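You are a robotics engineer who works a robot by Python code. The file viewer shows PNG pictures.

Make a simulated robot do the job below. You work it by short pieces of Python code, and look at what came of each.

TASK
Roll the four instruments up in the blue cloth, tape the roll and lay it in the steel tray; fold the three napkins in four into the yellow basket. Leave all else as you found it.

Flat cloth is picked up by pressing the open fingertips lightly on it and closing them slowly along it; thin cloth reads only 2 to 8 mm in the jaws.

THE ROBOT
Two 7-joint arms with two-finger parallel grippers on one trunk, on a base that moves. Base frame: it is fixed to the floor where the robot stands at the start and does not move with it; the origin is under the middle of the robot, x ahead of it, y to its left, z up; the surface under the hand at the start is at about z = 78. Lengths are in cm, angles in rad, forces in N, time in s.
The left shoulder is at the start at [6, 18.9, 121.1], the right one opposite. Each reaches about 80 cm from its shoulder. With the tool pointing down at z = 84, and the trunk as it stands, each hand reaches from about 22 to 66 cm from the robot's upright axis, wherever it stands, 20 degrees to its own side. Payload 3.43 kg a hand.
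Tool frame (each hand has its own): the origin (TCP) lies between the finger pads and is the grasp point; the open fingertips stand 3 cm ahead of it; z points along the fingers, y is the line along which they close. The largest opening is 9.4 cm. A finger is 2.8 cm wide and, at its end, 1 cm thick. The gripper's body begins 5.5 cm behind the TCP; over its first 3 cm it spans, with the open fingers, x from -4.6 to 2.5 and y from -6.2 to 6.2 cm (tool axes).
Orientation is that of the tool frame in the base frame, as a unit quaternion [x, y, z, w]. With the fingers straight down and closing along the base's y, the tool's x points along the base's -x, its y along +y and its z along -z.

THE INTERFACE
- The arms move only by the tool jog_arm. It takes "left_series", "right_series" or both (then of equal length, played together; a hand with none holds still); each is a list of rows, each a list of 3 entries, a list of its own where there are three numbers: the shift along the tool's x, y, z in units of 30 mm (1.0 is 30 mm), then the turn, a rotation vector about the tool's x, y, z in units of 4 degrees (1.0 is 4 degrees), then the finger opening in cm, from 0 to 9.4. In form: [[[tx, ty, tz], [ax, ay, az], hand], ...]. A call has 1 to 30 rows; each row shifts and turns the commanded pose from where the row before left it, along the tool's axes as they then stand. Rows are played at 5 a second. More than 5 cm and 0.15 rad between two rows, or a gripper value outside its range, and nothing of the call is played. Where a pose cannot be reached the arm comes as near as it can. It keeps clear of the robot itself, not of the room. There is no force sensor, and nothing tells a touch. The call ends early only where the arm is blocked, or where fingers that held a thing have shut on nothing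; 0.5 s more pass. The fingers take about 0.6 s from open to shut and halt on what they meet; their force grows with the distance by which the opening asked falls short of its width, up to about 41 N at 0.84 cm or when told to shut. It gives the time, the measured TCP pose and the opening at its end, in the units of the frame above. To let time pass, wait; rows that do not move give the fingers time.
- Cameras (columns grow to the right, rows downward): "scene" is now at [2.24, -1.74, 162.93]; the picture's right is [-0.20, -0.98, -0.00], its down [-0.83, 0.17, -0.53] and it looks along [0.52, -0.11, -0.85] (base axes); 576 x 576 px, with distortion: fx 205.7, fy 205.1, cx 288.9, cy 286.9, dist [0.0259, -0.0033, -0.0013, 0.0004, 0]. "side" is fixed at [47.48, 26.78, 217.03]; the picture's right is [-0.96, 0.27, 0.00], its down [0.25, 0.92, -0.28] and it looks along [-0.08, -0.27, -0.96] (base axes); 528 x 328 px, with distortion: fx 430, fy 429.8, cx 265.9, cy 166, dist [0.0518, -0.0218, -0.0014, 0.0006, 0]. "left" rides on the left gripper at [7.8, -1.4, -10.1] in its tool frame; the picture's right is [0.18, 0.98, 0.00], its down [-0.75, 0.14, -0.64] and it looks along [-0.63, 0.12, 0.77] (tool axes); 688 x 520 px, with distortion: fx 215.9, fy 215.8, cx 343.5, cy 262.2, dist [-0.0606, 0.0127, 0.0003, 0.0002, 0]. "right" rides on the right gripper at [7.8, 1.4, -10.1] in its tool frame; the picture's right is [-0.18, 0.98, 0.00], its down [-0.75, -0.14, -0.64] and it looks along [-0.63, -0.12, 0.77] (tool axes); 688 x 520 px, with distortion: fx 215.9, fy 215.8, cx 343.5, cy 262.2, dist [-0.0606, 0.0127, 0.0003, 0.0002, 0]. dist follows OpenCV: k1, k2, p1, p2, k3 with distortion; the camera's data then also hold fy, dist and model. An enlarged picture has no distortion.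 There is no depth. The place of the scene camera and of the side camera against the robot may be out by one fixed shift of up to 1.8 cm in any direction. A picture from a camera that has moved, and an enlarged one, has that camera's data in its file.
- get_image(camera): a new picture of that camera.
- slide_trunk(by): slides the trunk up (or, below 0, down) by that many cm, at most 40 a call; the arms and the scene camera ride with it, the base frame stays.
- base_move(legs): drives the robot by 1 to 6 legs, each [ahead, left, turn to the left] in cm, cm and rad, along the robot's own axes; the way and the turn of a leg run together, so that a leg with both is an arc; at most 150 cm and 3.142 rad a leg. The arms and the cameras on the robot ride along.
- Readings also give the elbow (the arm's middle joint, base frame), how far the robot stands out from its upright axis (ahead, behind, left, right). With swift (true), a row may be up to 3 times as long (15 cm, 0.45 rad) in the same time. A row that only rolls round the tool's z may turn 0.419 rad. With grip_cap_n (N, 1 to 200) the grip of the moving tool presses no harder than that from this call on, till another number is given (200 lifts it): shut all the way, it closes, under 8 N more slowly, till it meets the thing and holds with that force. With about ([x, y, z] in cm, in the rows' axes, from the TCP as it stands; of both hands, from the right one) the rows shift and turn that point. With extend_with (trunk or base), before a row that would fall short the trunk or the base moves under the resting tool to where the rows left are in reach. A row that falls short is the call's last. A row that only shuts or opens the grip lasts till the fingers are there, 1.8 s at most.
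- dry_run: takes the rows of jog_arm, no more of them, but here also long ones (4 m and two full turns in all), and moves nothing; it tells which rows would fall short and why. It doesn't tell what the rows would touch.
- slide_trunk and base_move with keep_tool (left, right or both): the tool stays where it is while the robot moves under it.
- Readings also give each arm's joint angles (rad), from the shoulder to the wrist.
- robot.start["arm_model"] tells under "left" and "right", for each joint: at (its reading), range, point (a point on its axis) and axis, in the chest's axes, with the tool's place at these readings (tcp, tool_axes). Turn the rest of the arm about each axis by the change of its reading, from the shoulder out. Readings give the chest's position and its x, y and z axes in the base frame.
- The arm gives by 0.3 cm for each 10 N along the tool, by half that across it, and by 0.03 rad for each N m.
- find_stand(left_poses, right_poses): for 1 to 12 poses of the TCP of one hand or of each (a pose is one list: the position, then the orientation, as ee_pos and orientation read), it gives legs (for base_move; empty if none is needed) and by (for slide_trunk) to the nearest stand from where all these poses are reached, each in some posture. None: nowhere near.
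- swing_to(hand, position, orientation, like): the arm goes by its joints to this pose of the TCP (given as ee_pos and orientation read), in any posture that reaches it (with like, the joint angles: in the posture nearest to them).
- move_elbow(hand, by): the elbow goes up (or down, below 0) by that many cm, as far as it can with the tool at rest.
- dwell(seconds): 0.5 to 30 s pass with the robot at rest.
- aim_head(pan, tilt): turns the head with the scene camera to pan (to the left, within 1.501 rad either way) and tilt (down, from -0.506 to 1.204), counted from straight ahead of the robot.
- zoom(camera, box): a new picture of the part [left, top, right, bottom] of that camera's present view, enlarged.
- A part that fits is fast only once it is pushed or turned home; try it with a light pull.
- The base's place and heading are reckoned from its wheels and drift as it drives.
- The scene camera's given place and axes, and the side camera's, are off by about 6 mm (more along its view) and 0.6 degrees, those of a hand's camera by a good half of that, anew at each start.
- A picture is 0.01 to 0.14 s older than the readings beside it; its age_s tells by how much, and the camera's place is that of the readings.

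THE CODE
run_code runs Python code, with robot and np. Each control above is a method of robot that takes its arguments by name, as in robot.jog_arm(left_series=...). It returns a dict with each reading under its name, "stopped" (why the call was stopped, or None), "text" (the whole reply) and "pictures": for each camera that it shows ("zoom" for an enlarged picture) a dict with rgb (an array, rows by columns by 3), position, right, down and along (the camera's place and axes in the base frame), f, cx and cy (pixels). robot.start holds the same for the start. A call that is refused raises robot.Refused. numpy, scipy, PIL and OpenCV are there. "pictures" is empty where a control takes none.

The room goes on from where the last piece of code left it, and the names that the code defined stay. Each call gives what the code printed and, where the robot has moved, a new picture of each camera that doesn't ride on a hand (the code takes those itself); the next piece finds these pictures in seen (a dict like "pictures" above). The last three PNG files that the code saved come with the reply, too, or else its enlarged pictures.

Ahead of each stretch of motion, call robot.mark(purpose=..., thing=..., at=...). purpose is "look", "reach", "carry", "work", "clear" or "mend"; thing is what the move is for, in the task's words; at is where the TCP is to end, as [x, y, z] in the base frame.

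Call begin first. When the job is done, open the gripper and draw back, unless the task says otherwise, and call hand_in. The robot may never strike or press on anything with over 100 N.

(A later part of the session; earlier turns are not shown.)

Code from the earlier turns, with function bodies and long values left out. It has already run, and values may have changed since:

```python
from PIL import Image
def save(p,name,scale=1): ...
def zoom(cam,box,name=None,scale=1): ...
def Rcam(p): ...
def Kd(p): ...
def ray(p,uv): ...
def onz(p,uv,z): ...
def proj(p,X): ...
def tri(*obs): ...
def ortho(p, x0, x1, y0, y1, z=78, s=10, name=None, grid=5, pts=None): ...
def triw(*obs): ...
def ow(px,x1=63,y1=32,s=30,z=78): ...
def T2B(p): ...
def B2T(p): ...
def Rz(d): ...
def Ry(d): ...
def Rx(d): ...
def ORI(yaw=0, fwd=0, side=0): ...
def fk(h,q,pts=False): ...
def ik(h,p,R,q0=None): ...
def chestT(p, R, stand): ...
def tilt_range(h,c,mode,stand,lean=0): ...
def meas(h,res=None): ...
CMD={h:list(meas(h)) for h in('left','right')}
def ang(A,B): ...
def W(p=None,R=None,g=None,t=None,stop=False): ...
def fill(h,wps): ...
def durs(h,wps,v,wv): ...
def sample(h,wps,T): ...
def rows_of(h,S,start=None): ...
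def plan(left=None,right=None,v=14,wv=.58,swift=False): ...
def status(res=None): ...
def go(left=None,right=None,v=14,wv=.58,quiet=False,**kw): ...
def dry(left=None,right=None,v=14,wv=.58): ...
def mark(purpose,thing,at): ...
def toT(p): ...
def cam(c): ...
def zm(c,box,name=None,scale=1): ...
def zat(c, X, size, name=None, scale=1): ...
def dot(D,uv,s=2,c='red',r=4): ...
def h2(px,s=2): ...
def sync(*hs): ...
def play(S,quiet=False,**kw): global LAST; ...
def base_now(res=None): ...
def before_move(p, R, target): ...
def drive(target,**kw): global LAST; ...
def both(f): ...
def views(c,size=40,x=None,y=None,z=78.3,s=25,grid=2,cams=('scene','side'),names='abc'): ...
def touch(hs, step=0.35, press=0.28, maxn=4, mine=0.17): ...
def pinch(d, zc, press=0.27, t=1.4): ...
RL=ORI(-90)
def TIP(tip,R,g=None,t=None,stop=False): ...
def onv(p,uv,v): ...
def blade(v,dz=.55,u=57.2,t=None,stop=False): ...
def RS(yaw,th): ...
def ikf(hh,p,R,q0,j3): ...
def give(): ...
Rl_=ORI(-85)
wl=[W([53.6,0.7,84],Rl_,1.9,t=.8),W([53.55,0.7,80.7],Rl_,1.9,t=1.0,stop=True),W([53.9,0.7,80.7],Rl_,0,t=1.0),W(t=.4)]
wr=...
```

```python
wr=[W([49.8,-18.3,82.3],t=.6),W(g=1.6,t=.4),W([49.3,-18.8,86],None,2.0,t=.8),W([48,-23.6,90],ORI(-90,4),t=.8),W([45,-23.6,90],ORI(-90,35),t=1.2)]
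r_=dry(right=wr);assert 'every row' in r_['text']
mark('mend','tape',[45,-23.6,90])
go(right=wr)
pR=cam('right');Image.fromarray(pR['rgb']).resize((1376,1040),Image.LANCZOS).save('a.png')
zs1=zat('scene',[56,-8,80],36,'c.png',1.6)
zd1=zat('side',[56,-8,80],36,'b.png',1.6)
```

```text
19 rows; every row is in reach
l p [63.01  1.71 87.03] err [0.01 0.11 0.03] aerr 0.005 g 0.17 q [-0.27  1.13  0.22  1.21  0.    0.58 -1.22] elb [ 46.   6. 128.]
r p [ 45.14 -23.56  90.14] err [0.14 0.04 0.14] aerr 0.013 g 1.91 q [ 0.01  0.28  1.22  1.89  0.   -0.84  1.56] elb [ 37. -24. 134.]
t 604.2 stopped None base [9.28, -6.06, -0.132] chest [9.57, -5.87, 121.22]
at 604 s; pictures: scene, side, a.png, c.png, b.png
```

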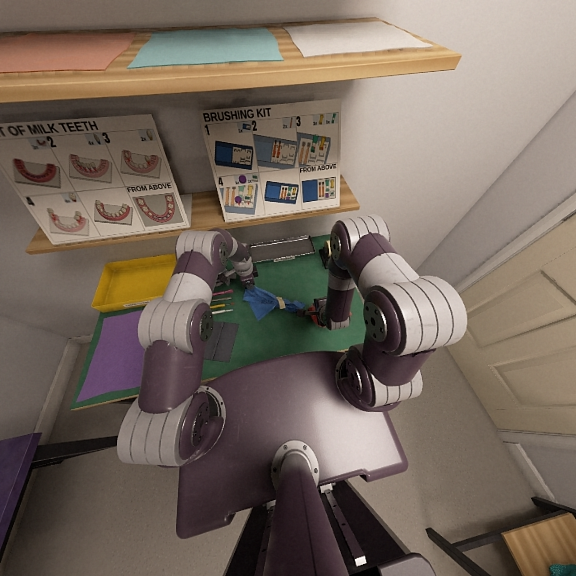

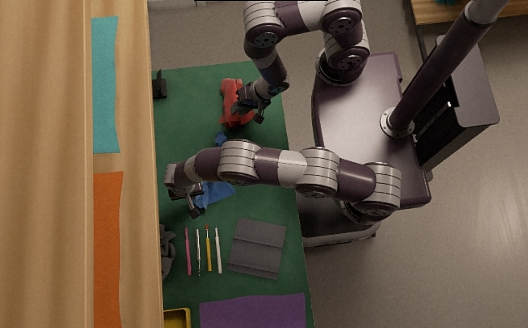

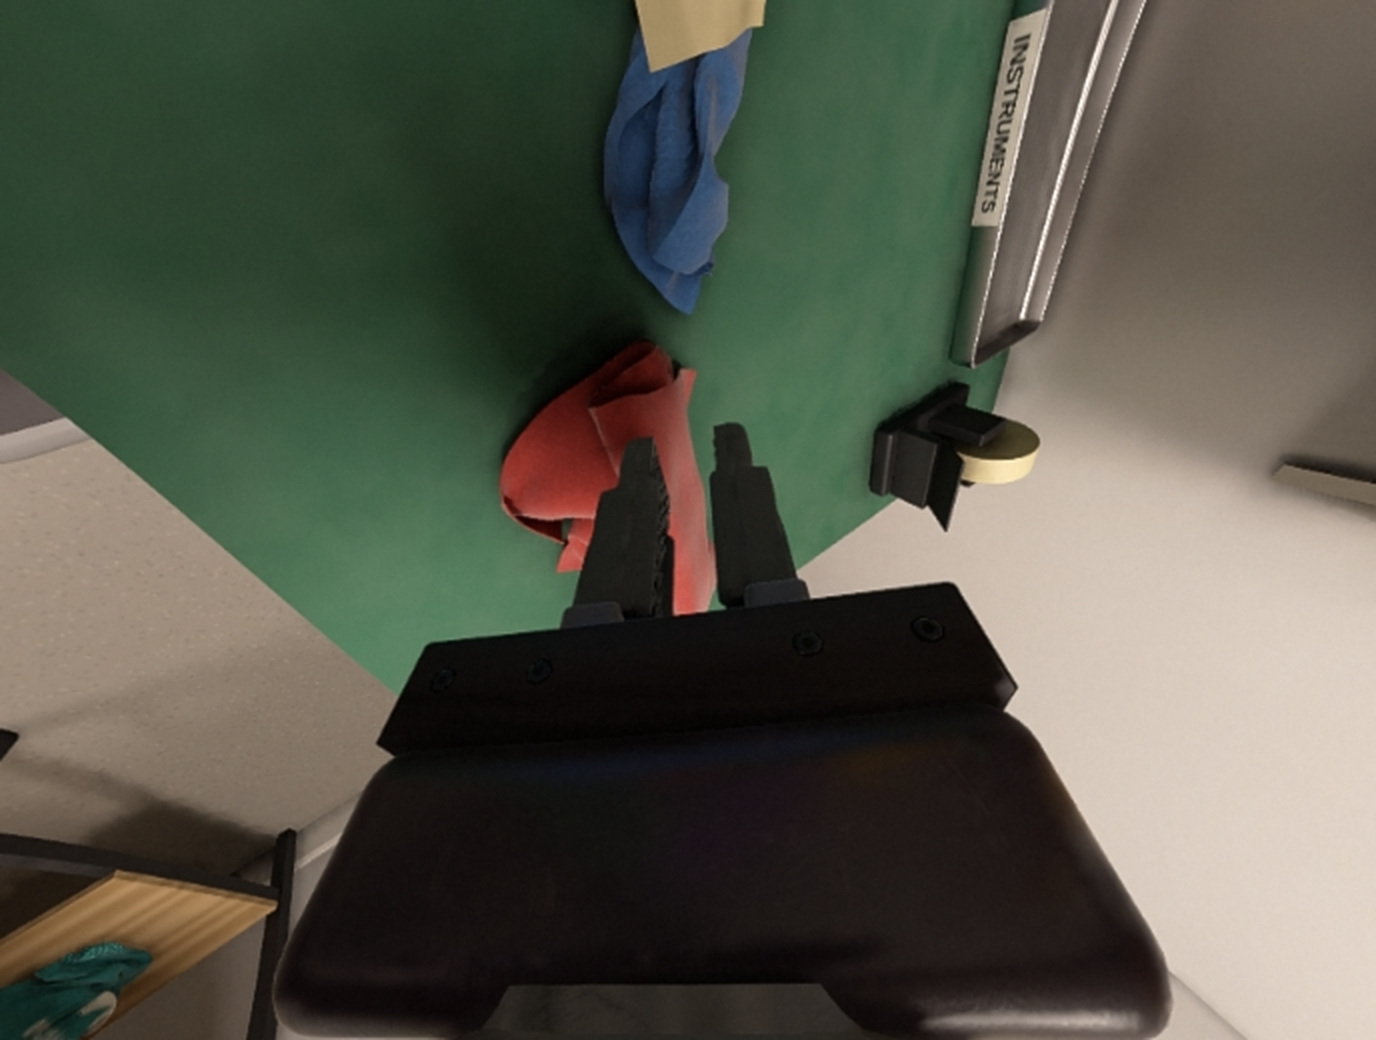

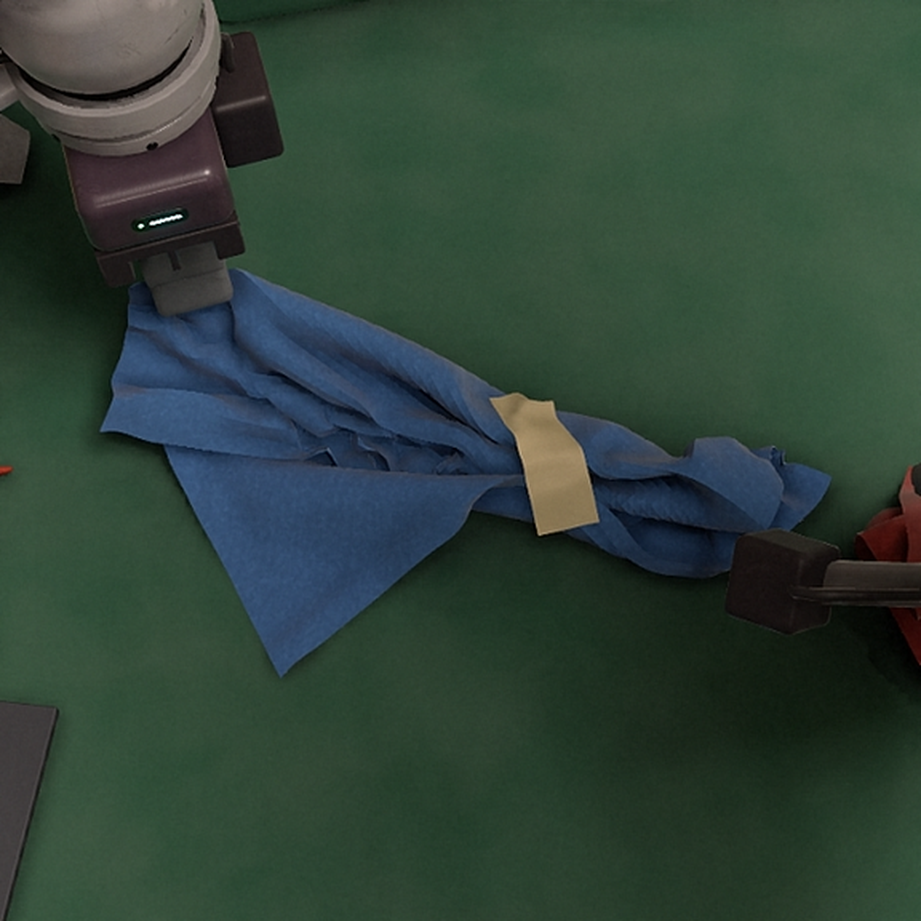

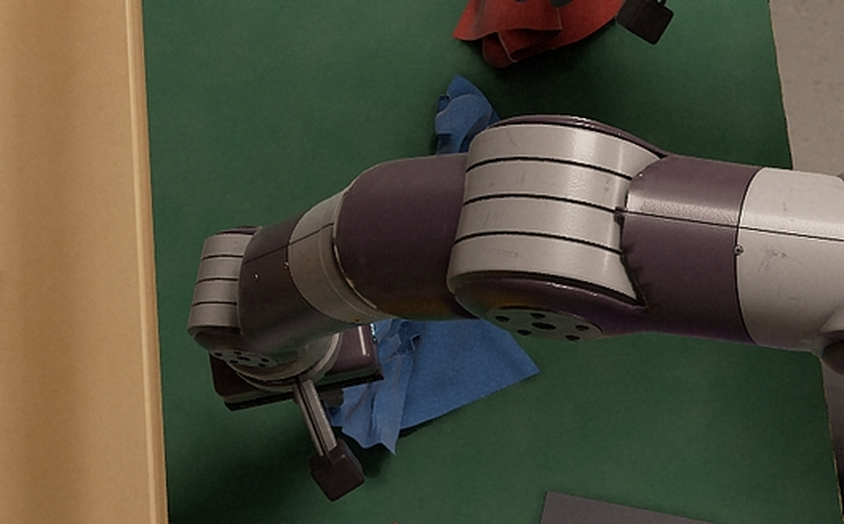

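```python
A,_=tri((pR,h2((651,72),2)),(zs1,h2((598,521),1.6)));print('tab right corner',A,_)
B,_=tri((pR,h2((763,26),2)),(zs1,h2((582,447),1.6)));print('right edge mid',B,_)
for n,px in[('tab left',(538,535)),('left mid',(523,462)),('far left',(491,398)),('far right',(552,402))]: print(n,onz(zs1,h2(px,1.6),A[2]).round(2))
print(onz(zs1,h2((598,521),1.6),A[2]).round(2))
```

```text
tab right corner [ 51.87 -12.61  81.55] [0.1 0.1]
right edge mid [ 53.02 -12.48  85.78] [0.33 0.33]
tab left [ 51.65 -10.24  81.55]
left mid [ 54.8  -10.22  81.55]
far left [57.8  -9.49 81.55]
far right [ 57.15 -11.78  81.55]
[ 51.77 -12.56  81.55]
at 604 s; pictures: none, as the robot has not moved
```

```python
Rg=ORI(-90,62)
wr=[TIP([47.5,-17,85],ORI(-90,50),2.2,t=1.0),TIP([49.0,-11.2,83.0],Rg,2.2,t=1.0)]
r_=dry(right=wr+[TIP([53.6,-11.2,81.3],Rg)]);assert 'every row' in r_['text']
mark('reach','tape',[51,-11.2,82.7])
go(right=wr)
zr1=zm('right',[280,110,440,270],'a.png',1.5)
zs1=zat('scene',[54,-11,81],16,'b.png',1.5)
```

```text
12 rows; every row is in reach
l p [63.02  1.77 87.02] err [0.02 0.17 0.02] aerr 0.005 g 0.17 q [-0.27  1.13  0.22  1.21  0.    0.58 -1.22] elb [ 46.   6. 128.]
r p [ 46.42 -11.07  84.51] err [0.07 0.13 0.1 ] aerr 0.012 g 2.21 q [-0.79  0.76  1.39  1.3   0.72 -1.3   1.8 ] elb [ 32.  -7. 121.]
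t 606.7 stopped None base [9.28, -6.06, -0.132] chest [9.57, -5.8, 121.24]
at 607 s; pictures: scene, side, a.png, b.png
```

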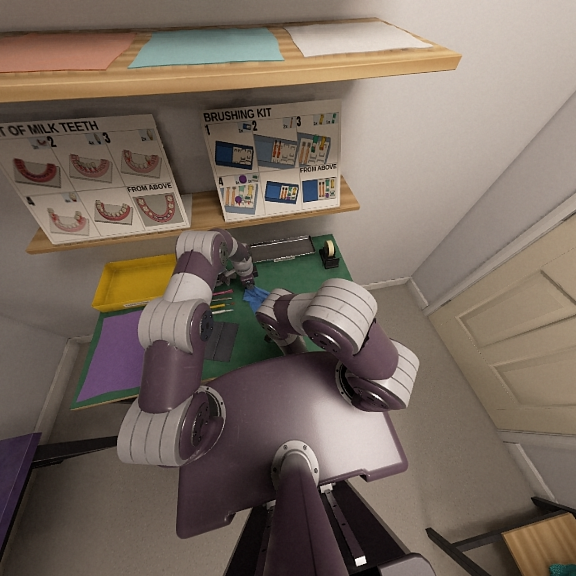

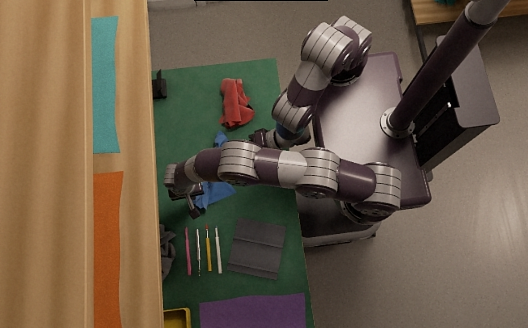

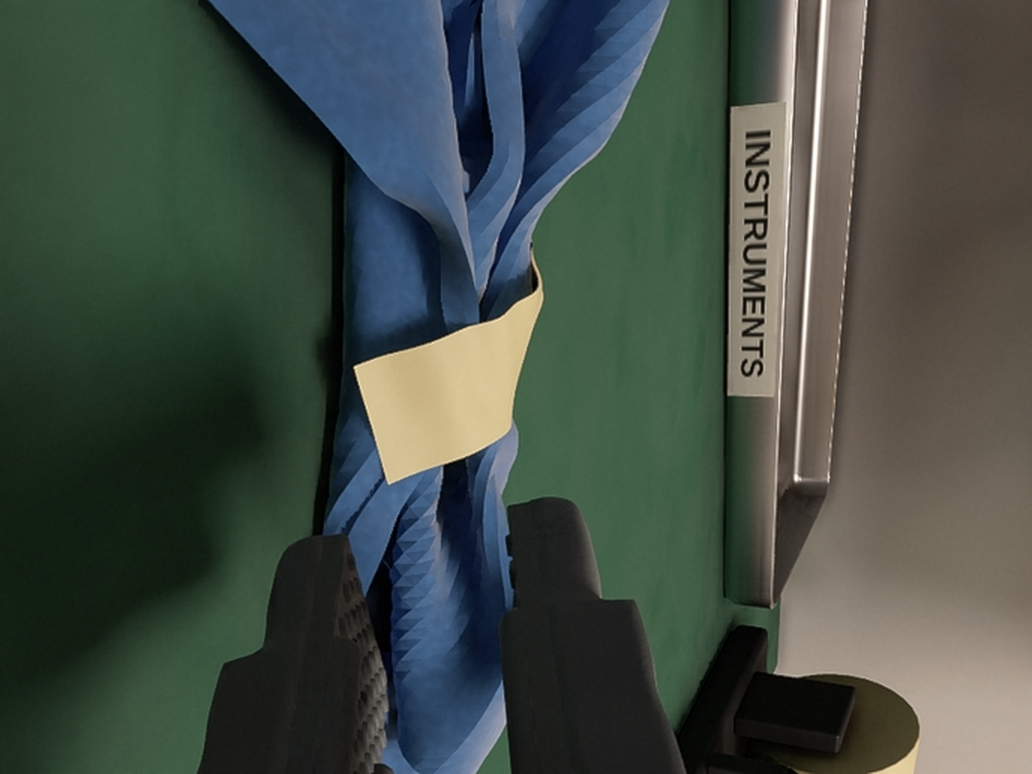

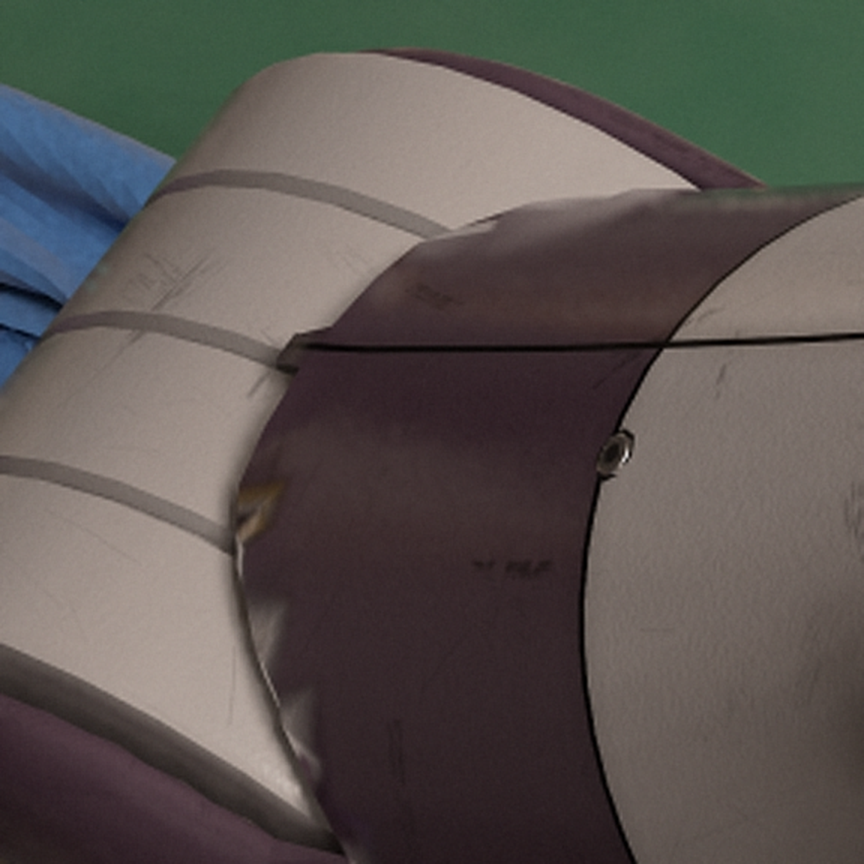

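```python
A,_=tri((pR,h2((651,72),2)),(zr1,h2((390,483),1.5)));print('tab right corner',A,_)
B,_=tri((pR,h2((763,26),2)),(zr1,h2((510,428),1.5)));print('right edge mid',B,_)
print('left corner',onv(zr1,h2((354,366),1.5),A[1]+2.35));print('left edge',onv(zr1,h2((485,322),1.5),A[1]+2.35),onv(zr1,h2((541,290),1.5),A[1]+2.6))
print('cloth near edge on table',onz(zr1,h2((338,400),1.5),78.9))
```

```text
tab right corner [ 53.61 -12.15  79.2 ] [0.14 0.14]
right edge mid [ 57.1  -11.98  80.92] [0.62 0.62]
left corner [53.98745787 -9.8        78.85644172]
left edge [56.161703   -9.8        80.60917916] [57.13648972 -9.55       81.41534681]
cloth near edge on table [ 53.1909904  -10.12022742  78.9       ]
at 607 s; pictures: none, as the robot has not moved
```

```python
mark('mend','tape',[61,0.5,94])
go(left=[W([61,0.5,94],t=1.4),W(t=.4)])
pR2=cam('right');Image.fromarray(pR2['rgb']).resize((1376,1040),Image.LANCZOS).save('a.png')
pL2=cam('left');Image.fromarray(pL2['rgb']).resize((1376,1040),Image.LANCZOS).save('b.png')
zd1=zat('side',[56,-8,82],30,'c.png',1.6)
```

```text
l p [60.98  0.66 93.99] err [-0.02  0.16 -0.01] aerr 0.005 g 0.17 q [-0.3   0.9   0.24  1.39  0.    0.61 -1.19] elb [ 43.   6. 135.]
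r p [ 46.43 -11.09  84.51] err [0.07 0.11 0.1 ] aerr 0.012 g 2.21 q [-0.79  0.76  1.39  1.3   0.72 -1.3   1.8 ] elb [ 32.  -7. 121.]
t 608.5 stopped None base [9.28, -6.06, -0.132] chest [9.57, -5.8, 121.24]
at 609 s; pictures: scene, side, a.png, b.png, c.png
```

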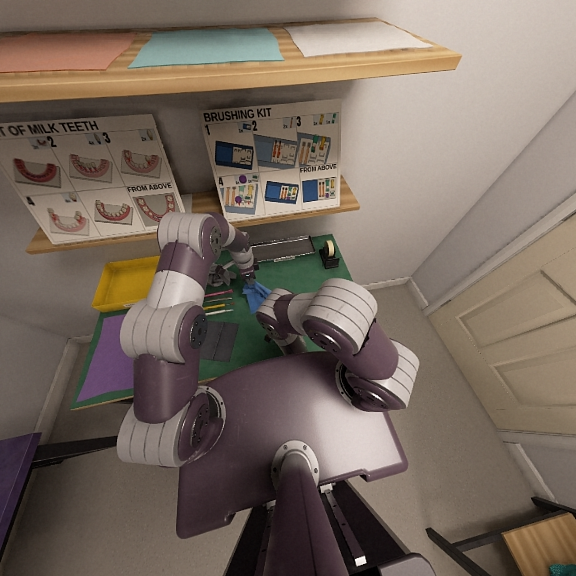

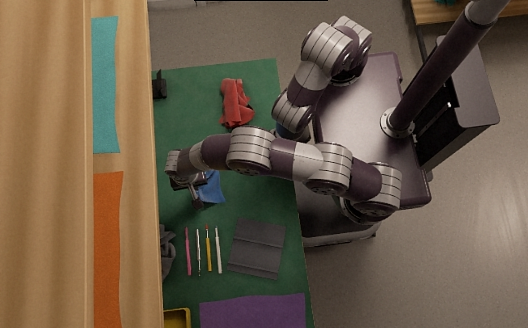

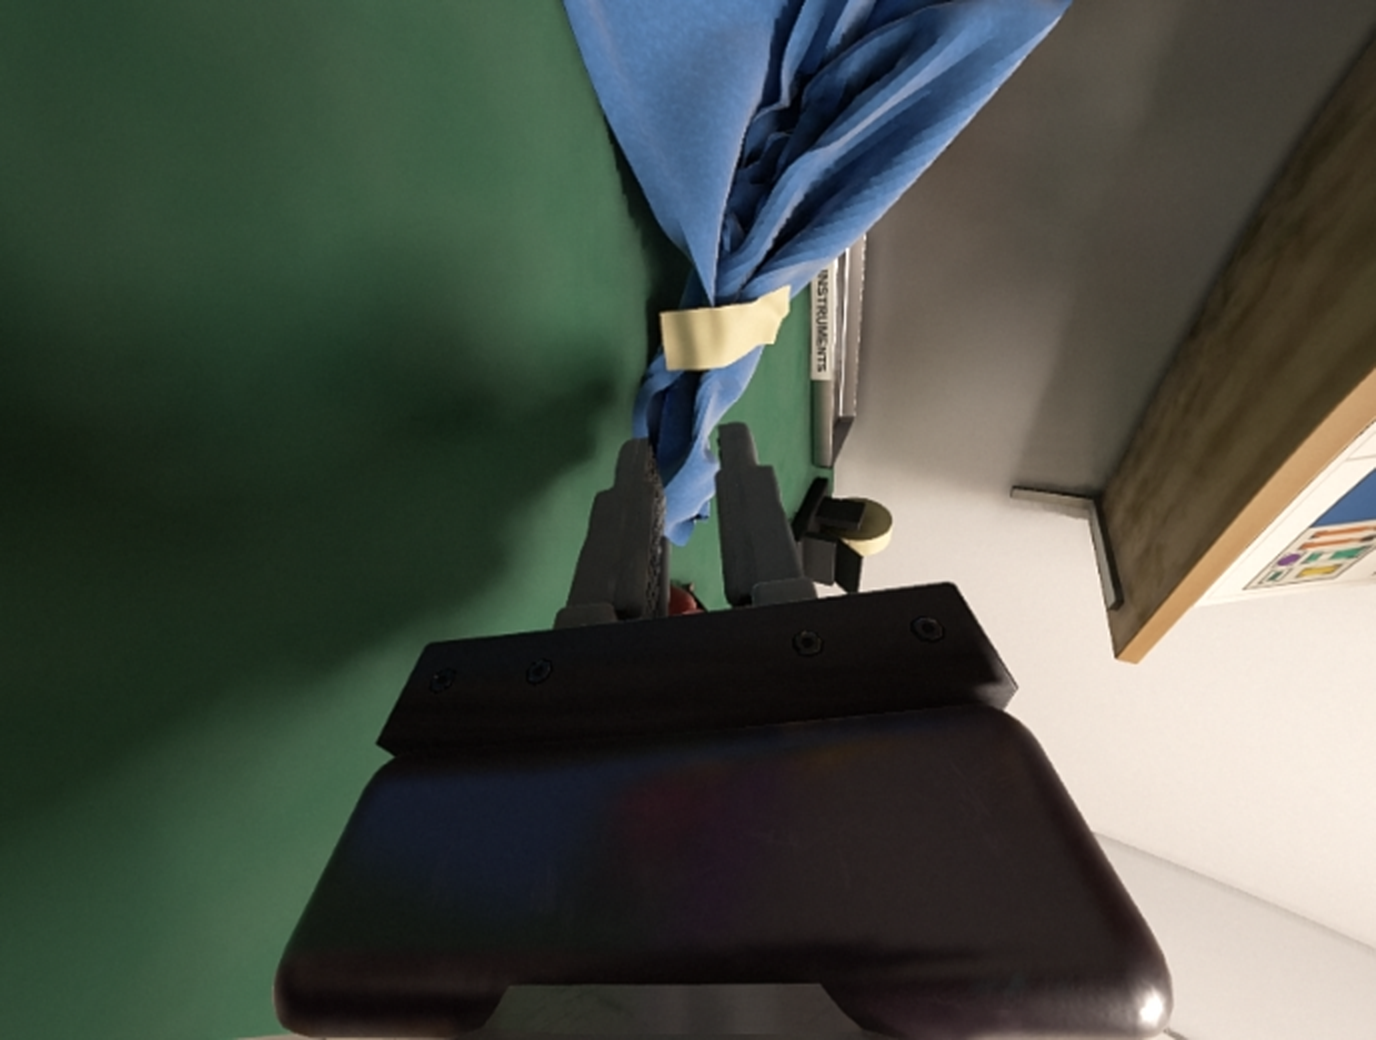

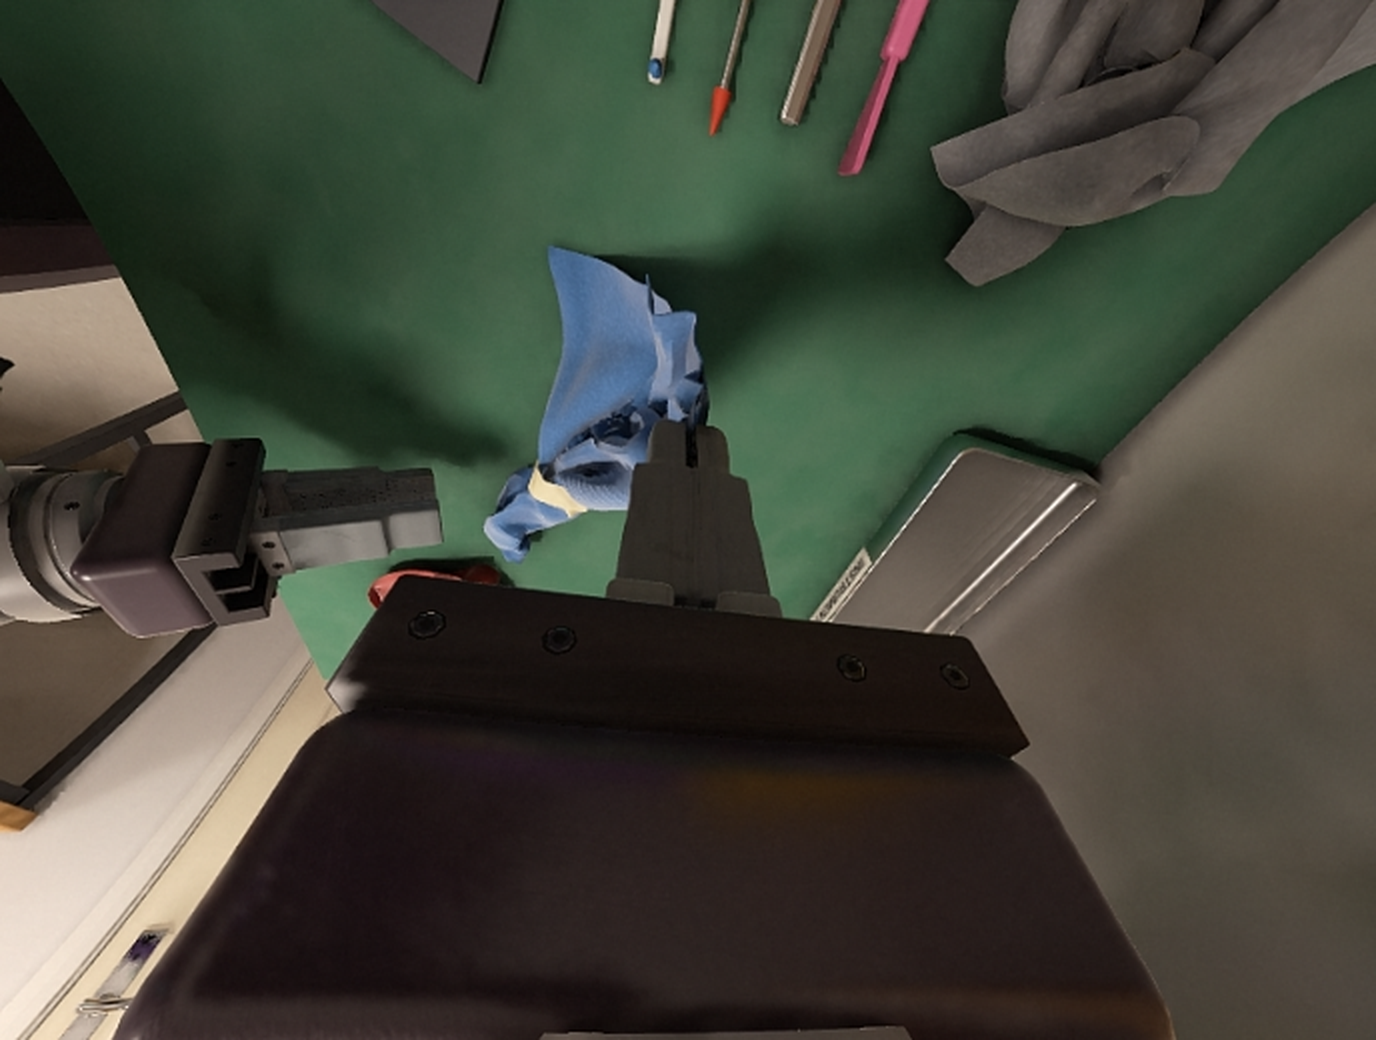

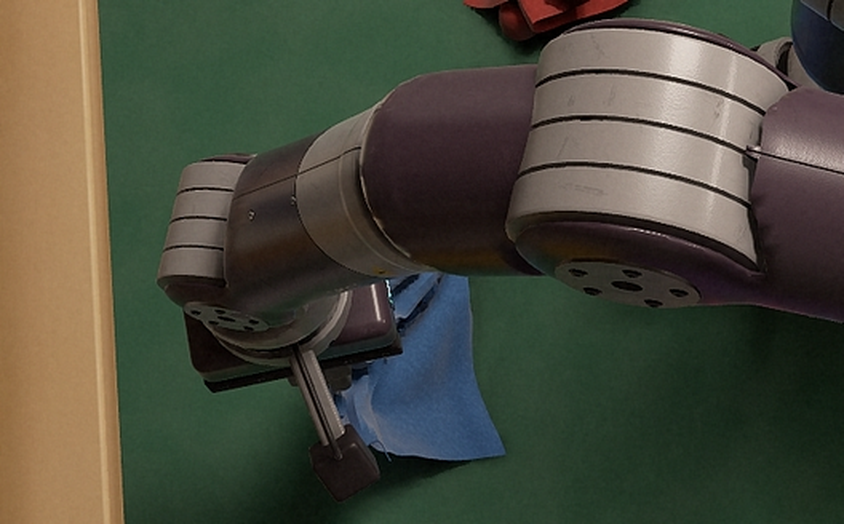

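```python
import time, linecache
status()
```

```text
l p [60.98  0.66 93.99] err [-0.02  0.16 -0.01] aerr 0.005 g 0.17 q [-0.3   0.9   0.24  1.39  0.    0.61 -1.19] elb [ 43.   6. 135.]
r p [ 46.43 -11.09  84.51] err [0.07 0.11 0.1 ] aerr 0.012 g 2.21 q [-0.79  0.76  1.39  1.3   0.72 -1.3   1.8 ] elb [ 32.  -7. 121.]
t 608.5 stopped None base [9.28, -6.06, -0.132] chest [9.57, -5.8, 121.24]
at 609 s; pictures: none, as the robot has not moved
```

```python
pR=cam('right');pL=cam('left');pS=cam('scene')
Image.fromarray(pR['rgb']).resize((1376,1040),Image.LANCZOS).save('r.png')
Image.fromarray(pL['rgb']).resize((1376,1040),Image.LANCZOS).save('l.png')
zs=zat('scene',[55,-8,82],45,'s.png')
print(pR['position'],pL['position'])
```

```text
[38.37759584 -3.22582356 90.51      ] [ 58.83957896   8.28581606 104.18      ]
at 609 s; pictures: r.png, l.png, s.png
```

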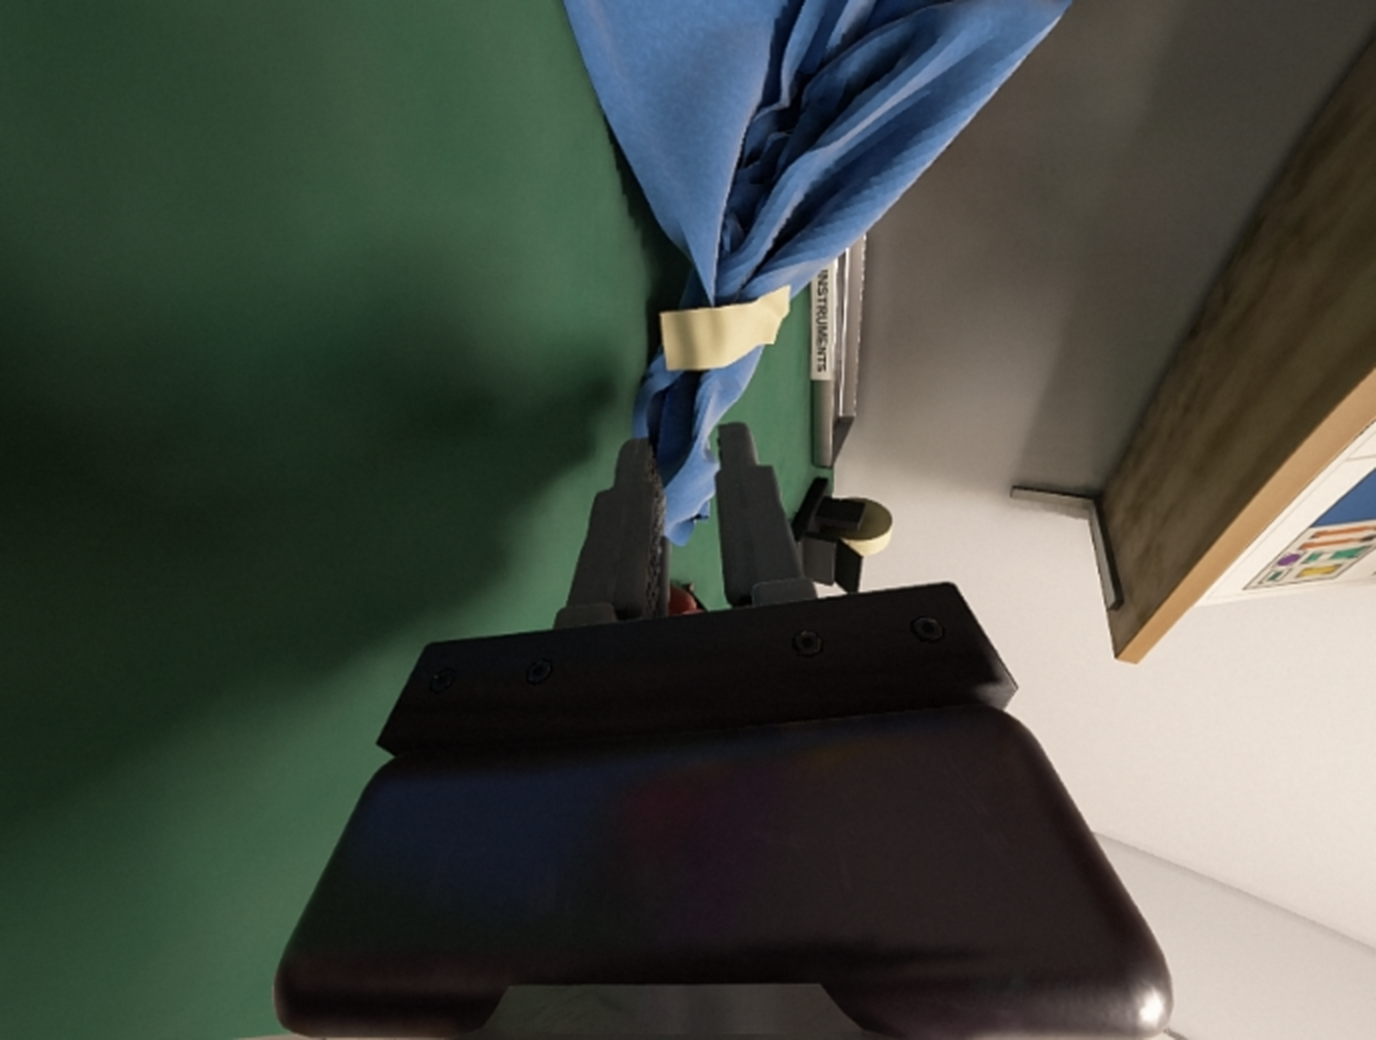

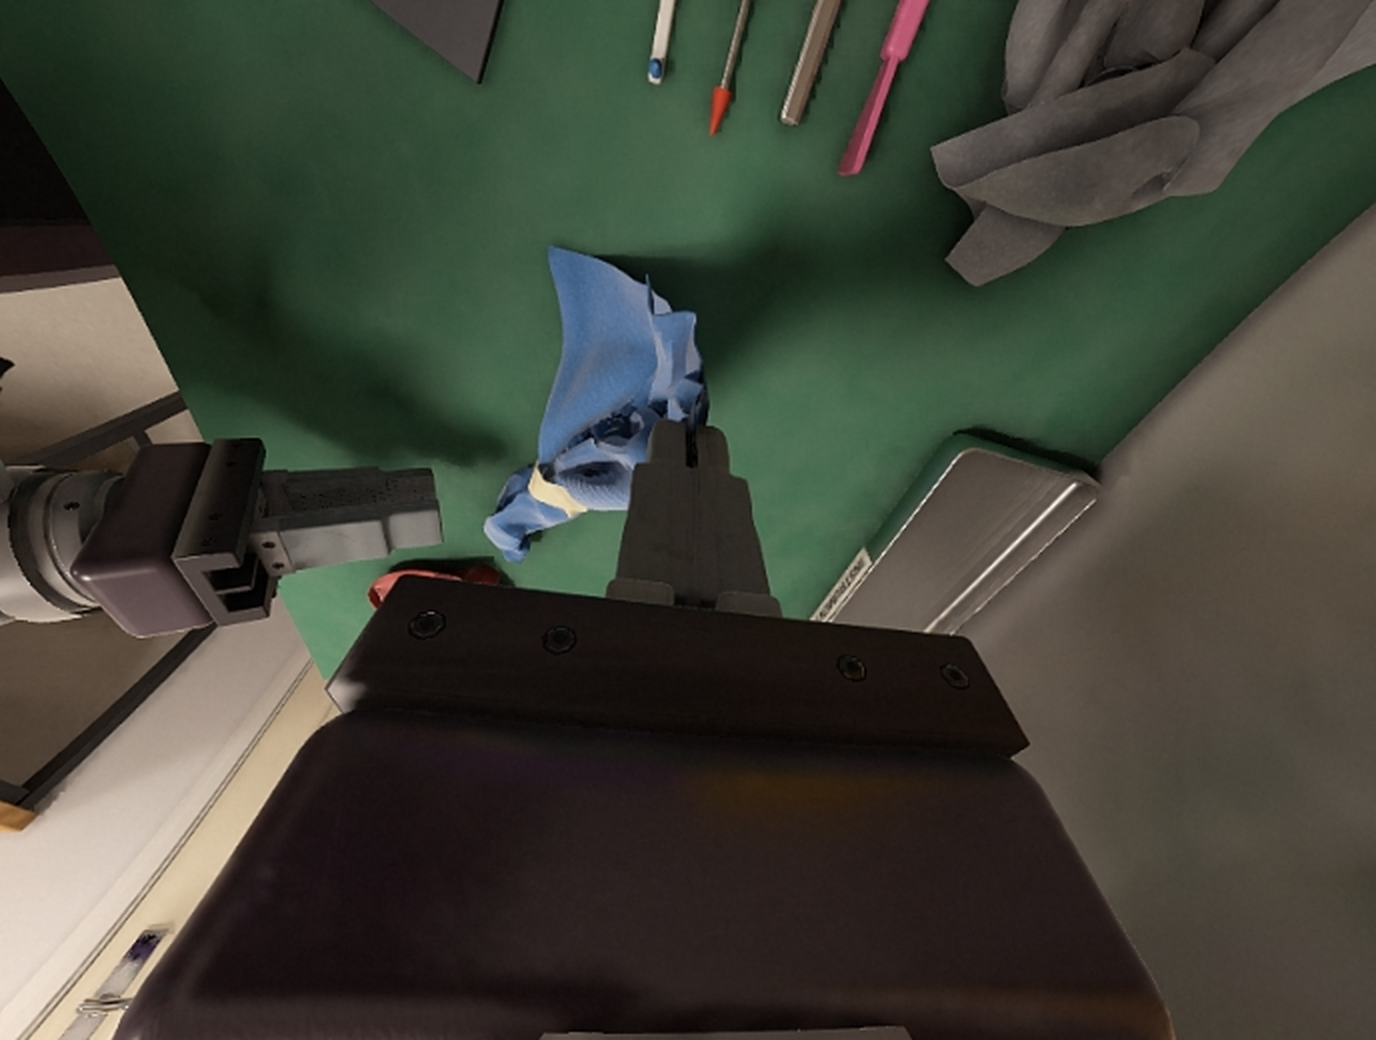

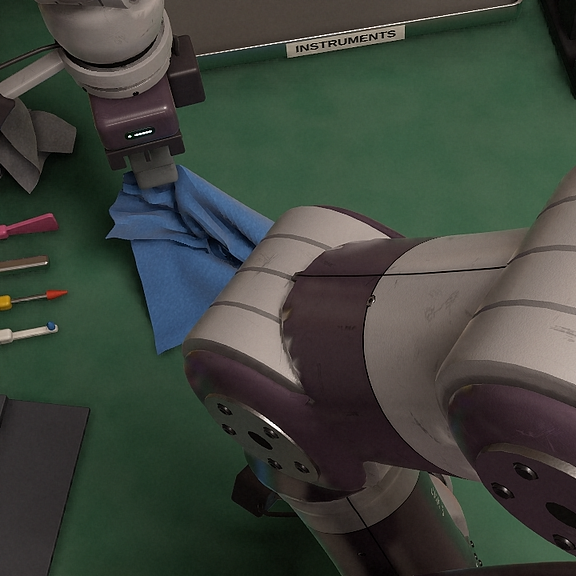

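```python
zR=zm('right',[310,110,430,230],'zr.png',1)
zL=zm('left',[235,200,325,290],'zl.png',1)
print(zR['rgb'].shape,zL['rgb'].shape)
```

```text
(516, 688, 3) (516, 688, 3)
at 609 s; pictures: zr.png, zl.png
```

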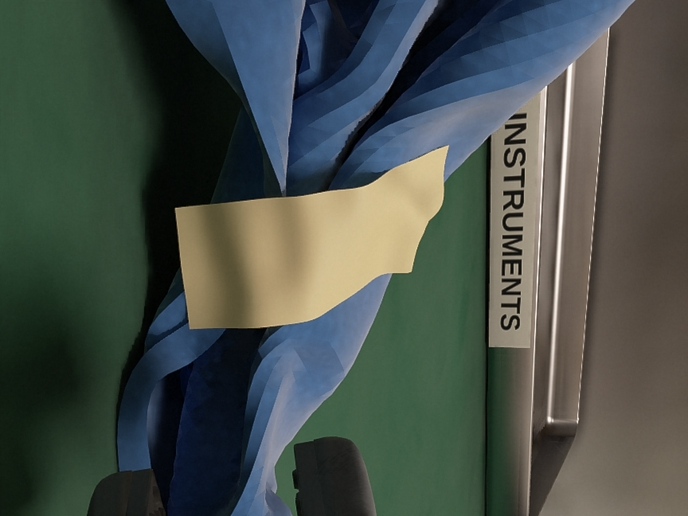

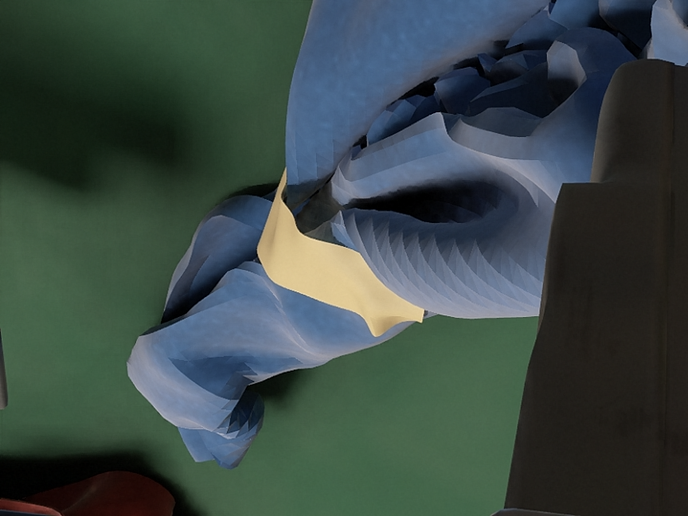

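```python
for a,b in [((176,208),(286,170)),((189,328),(258,255)),((448,146),(422,321)),((411,272),(376,335)),((310,321),(270,278)),((305,195),(299,232))]:
    print(tri((zR,a),(zL,b)))
R=CMD['right'][1];print(R.round(2),CMD['right'][0]+3*R[:,2])
```

```text
(array([53.56, -7.74, 80.41]), array([0.37, 0.37]))
(array([53.12, -9.99, 80.55]), array([0.53, 0.53]))
(array([57.38, -7.91, 84.44]), array([0.33, 0.33]))
(array([56.39, -9.7 , 83.67]), array([0.04, 0.04]))
(array([53.84, -9.69, 82.53]), array([0.04, 0.04]))
(array([54.43, -7.8 , 82.64]), array([0.26, 0.26]))
[[-0.    0.47  0.88]
 [ 1.    0.    0.  ]
 [-0.    0.88 -0.47]] [ 49.  -11.2  83. ]
at 609 s; pictures: none, as the robot has not moved
```

```python
mark('mend','blue cloth',[59,-5,104])
r_=dry(left=[W([59,-5,104],ORI(-85),0,t=1.8)])
if 'every row' in r_['text']:
    go(left=[W([59,-5,104],ORI(-85),0,t=1.8)])
    pR=cam('right');pL=cam('left')
    Image.fromarray(pR['rgb']).resize((1376,1040),Image.LANCZOS).save('r.png')
    Image.fromarray(pL['rgb']).resize((1376,1040),Image.LANCZOS).save('l.png')
```

```text
9 rows; every row is in reach
l p [ 59.    -4.89 104.06] err [0.   0.11 0.06] aerr 0.004 g 0.17 q [-0.43  0.71  0.18  1.44  0.    0.81 -1.06] elb [ 39.   4. 141.]
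r p [ 46.43 -11.1   84.51] err [0.08 0.1  0.1 ] aerr 0.012 g 2.21 q [-0.79  0.76  1.39  1.3   0.71 -1.3   1.8 ] elb [ 32.  -7. 121.]
t 610.8 stopped None base [9.28, -6.06, -0.132] chest [9.55, -5.81, 121.24]
at 611 s; pictures: scene, side, r.png, l.png
```

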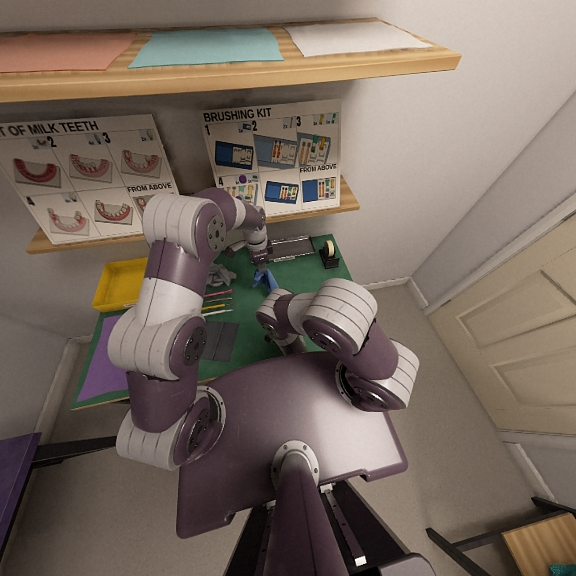

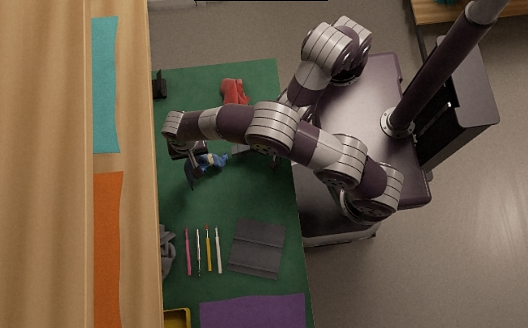

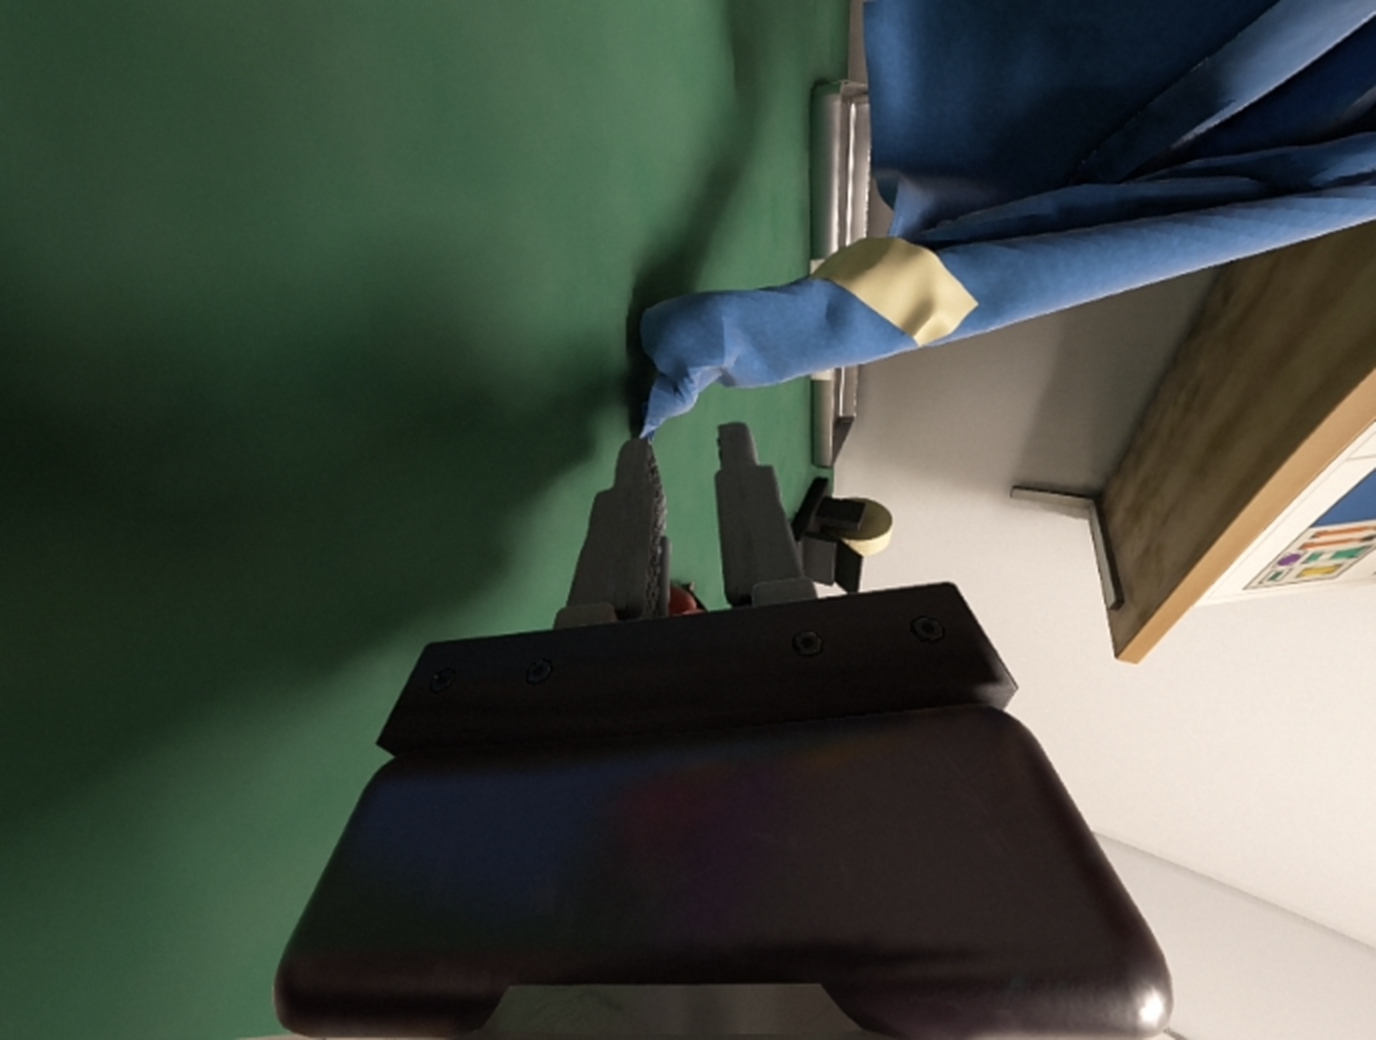

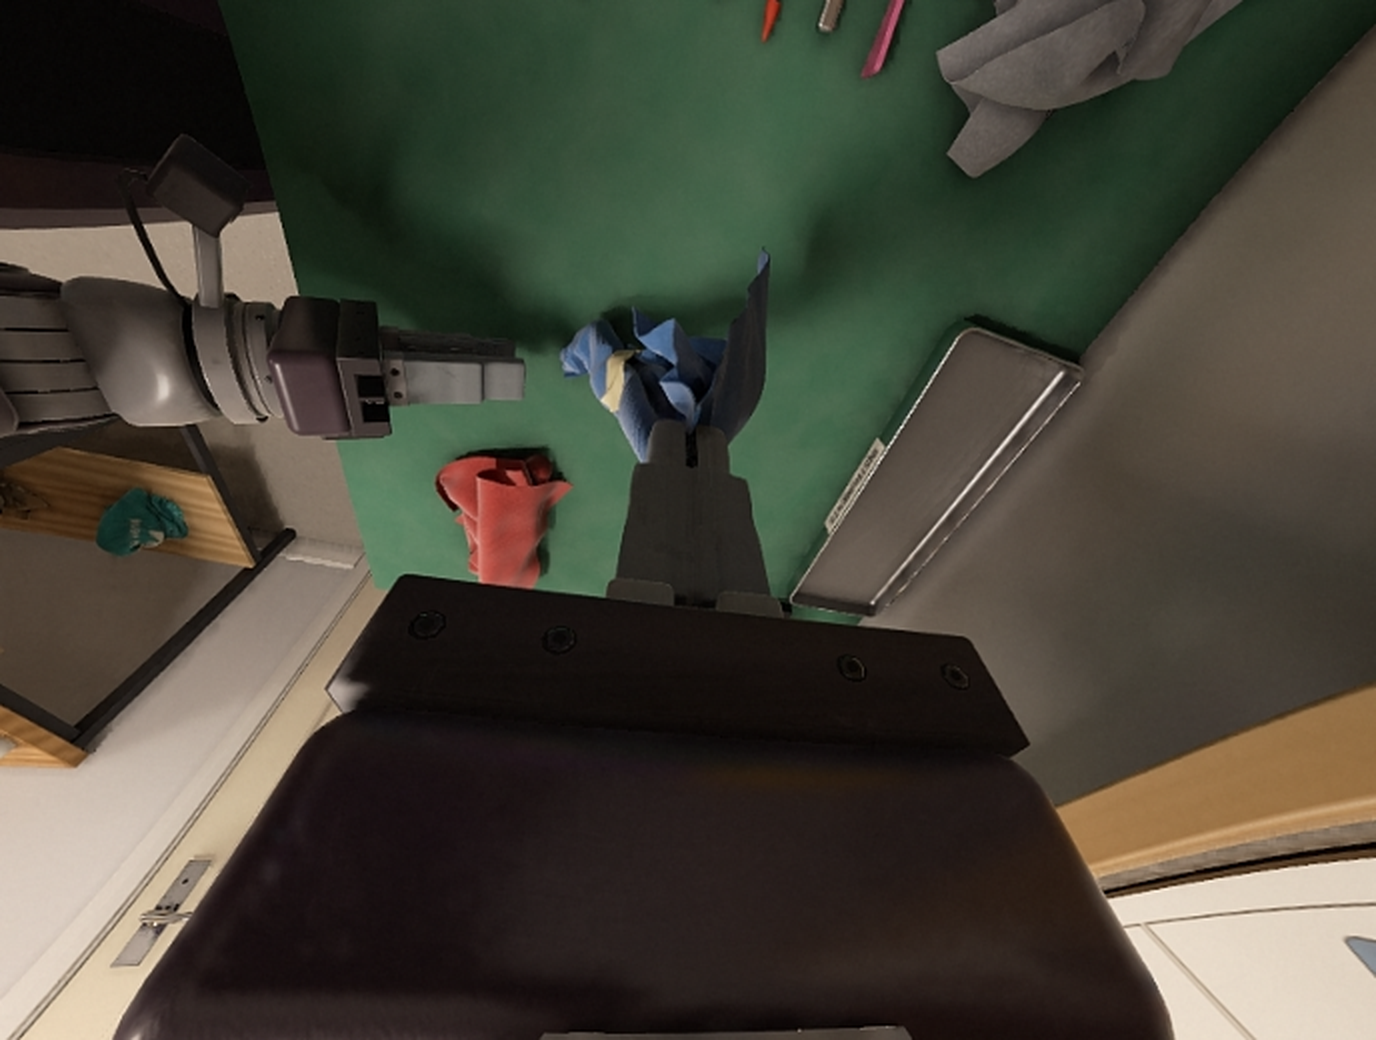

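```python
zR=zm('right',[310,70,520,228],'zr.png',2)
zL=zm('left',[265,115,405,235],'zl.png',2)
zD=zat('side',[56,-7,88],26,'zd.png',2)
```

```text
at 611 s; pictures: zr.png, zl.png, zd.png
```

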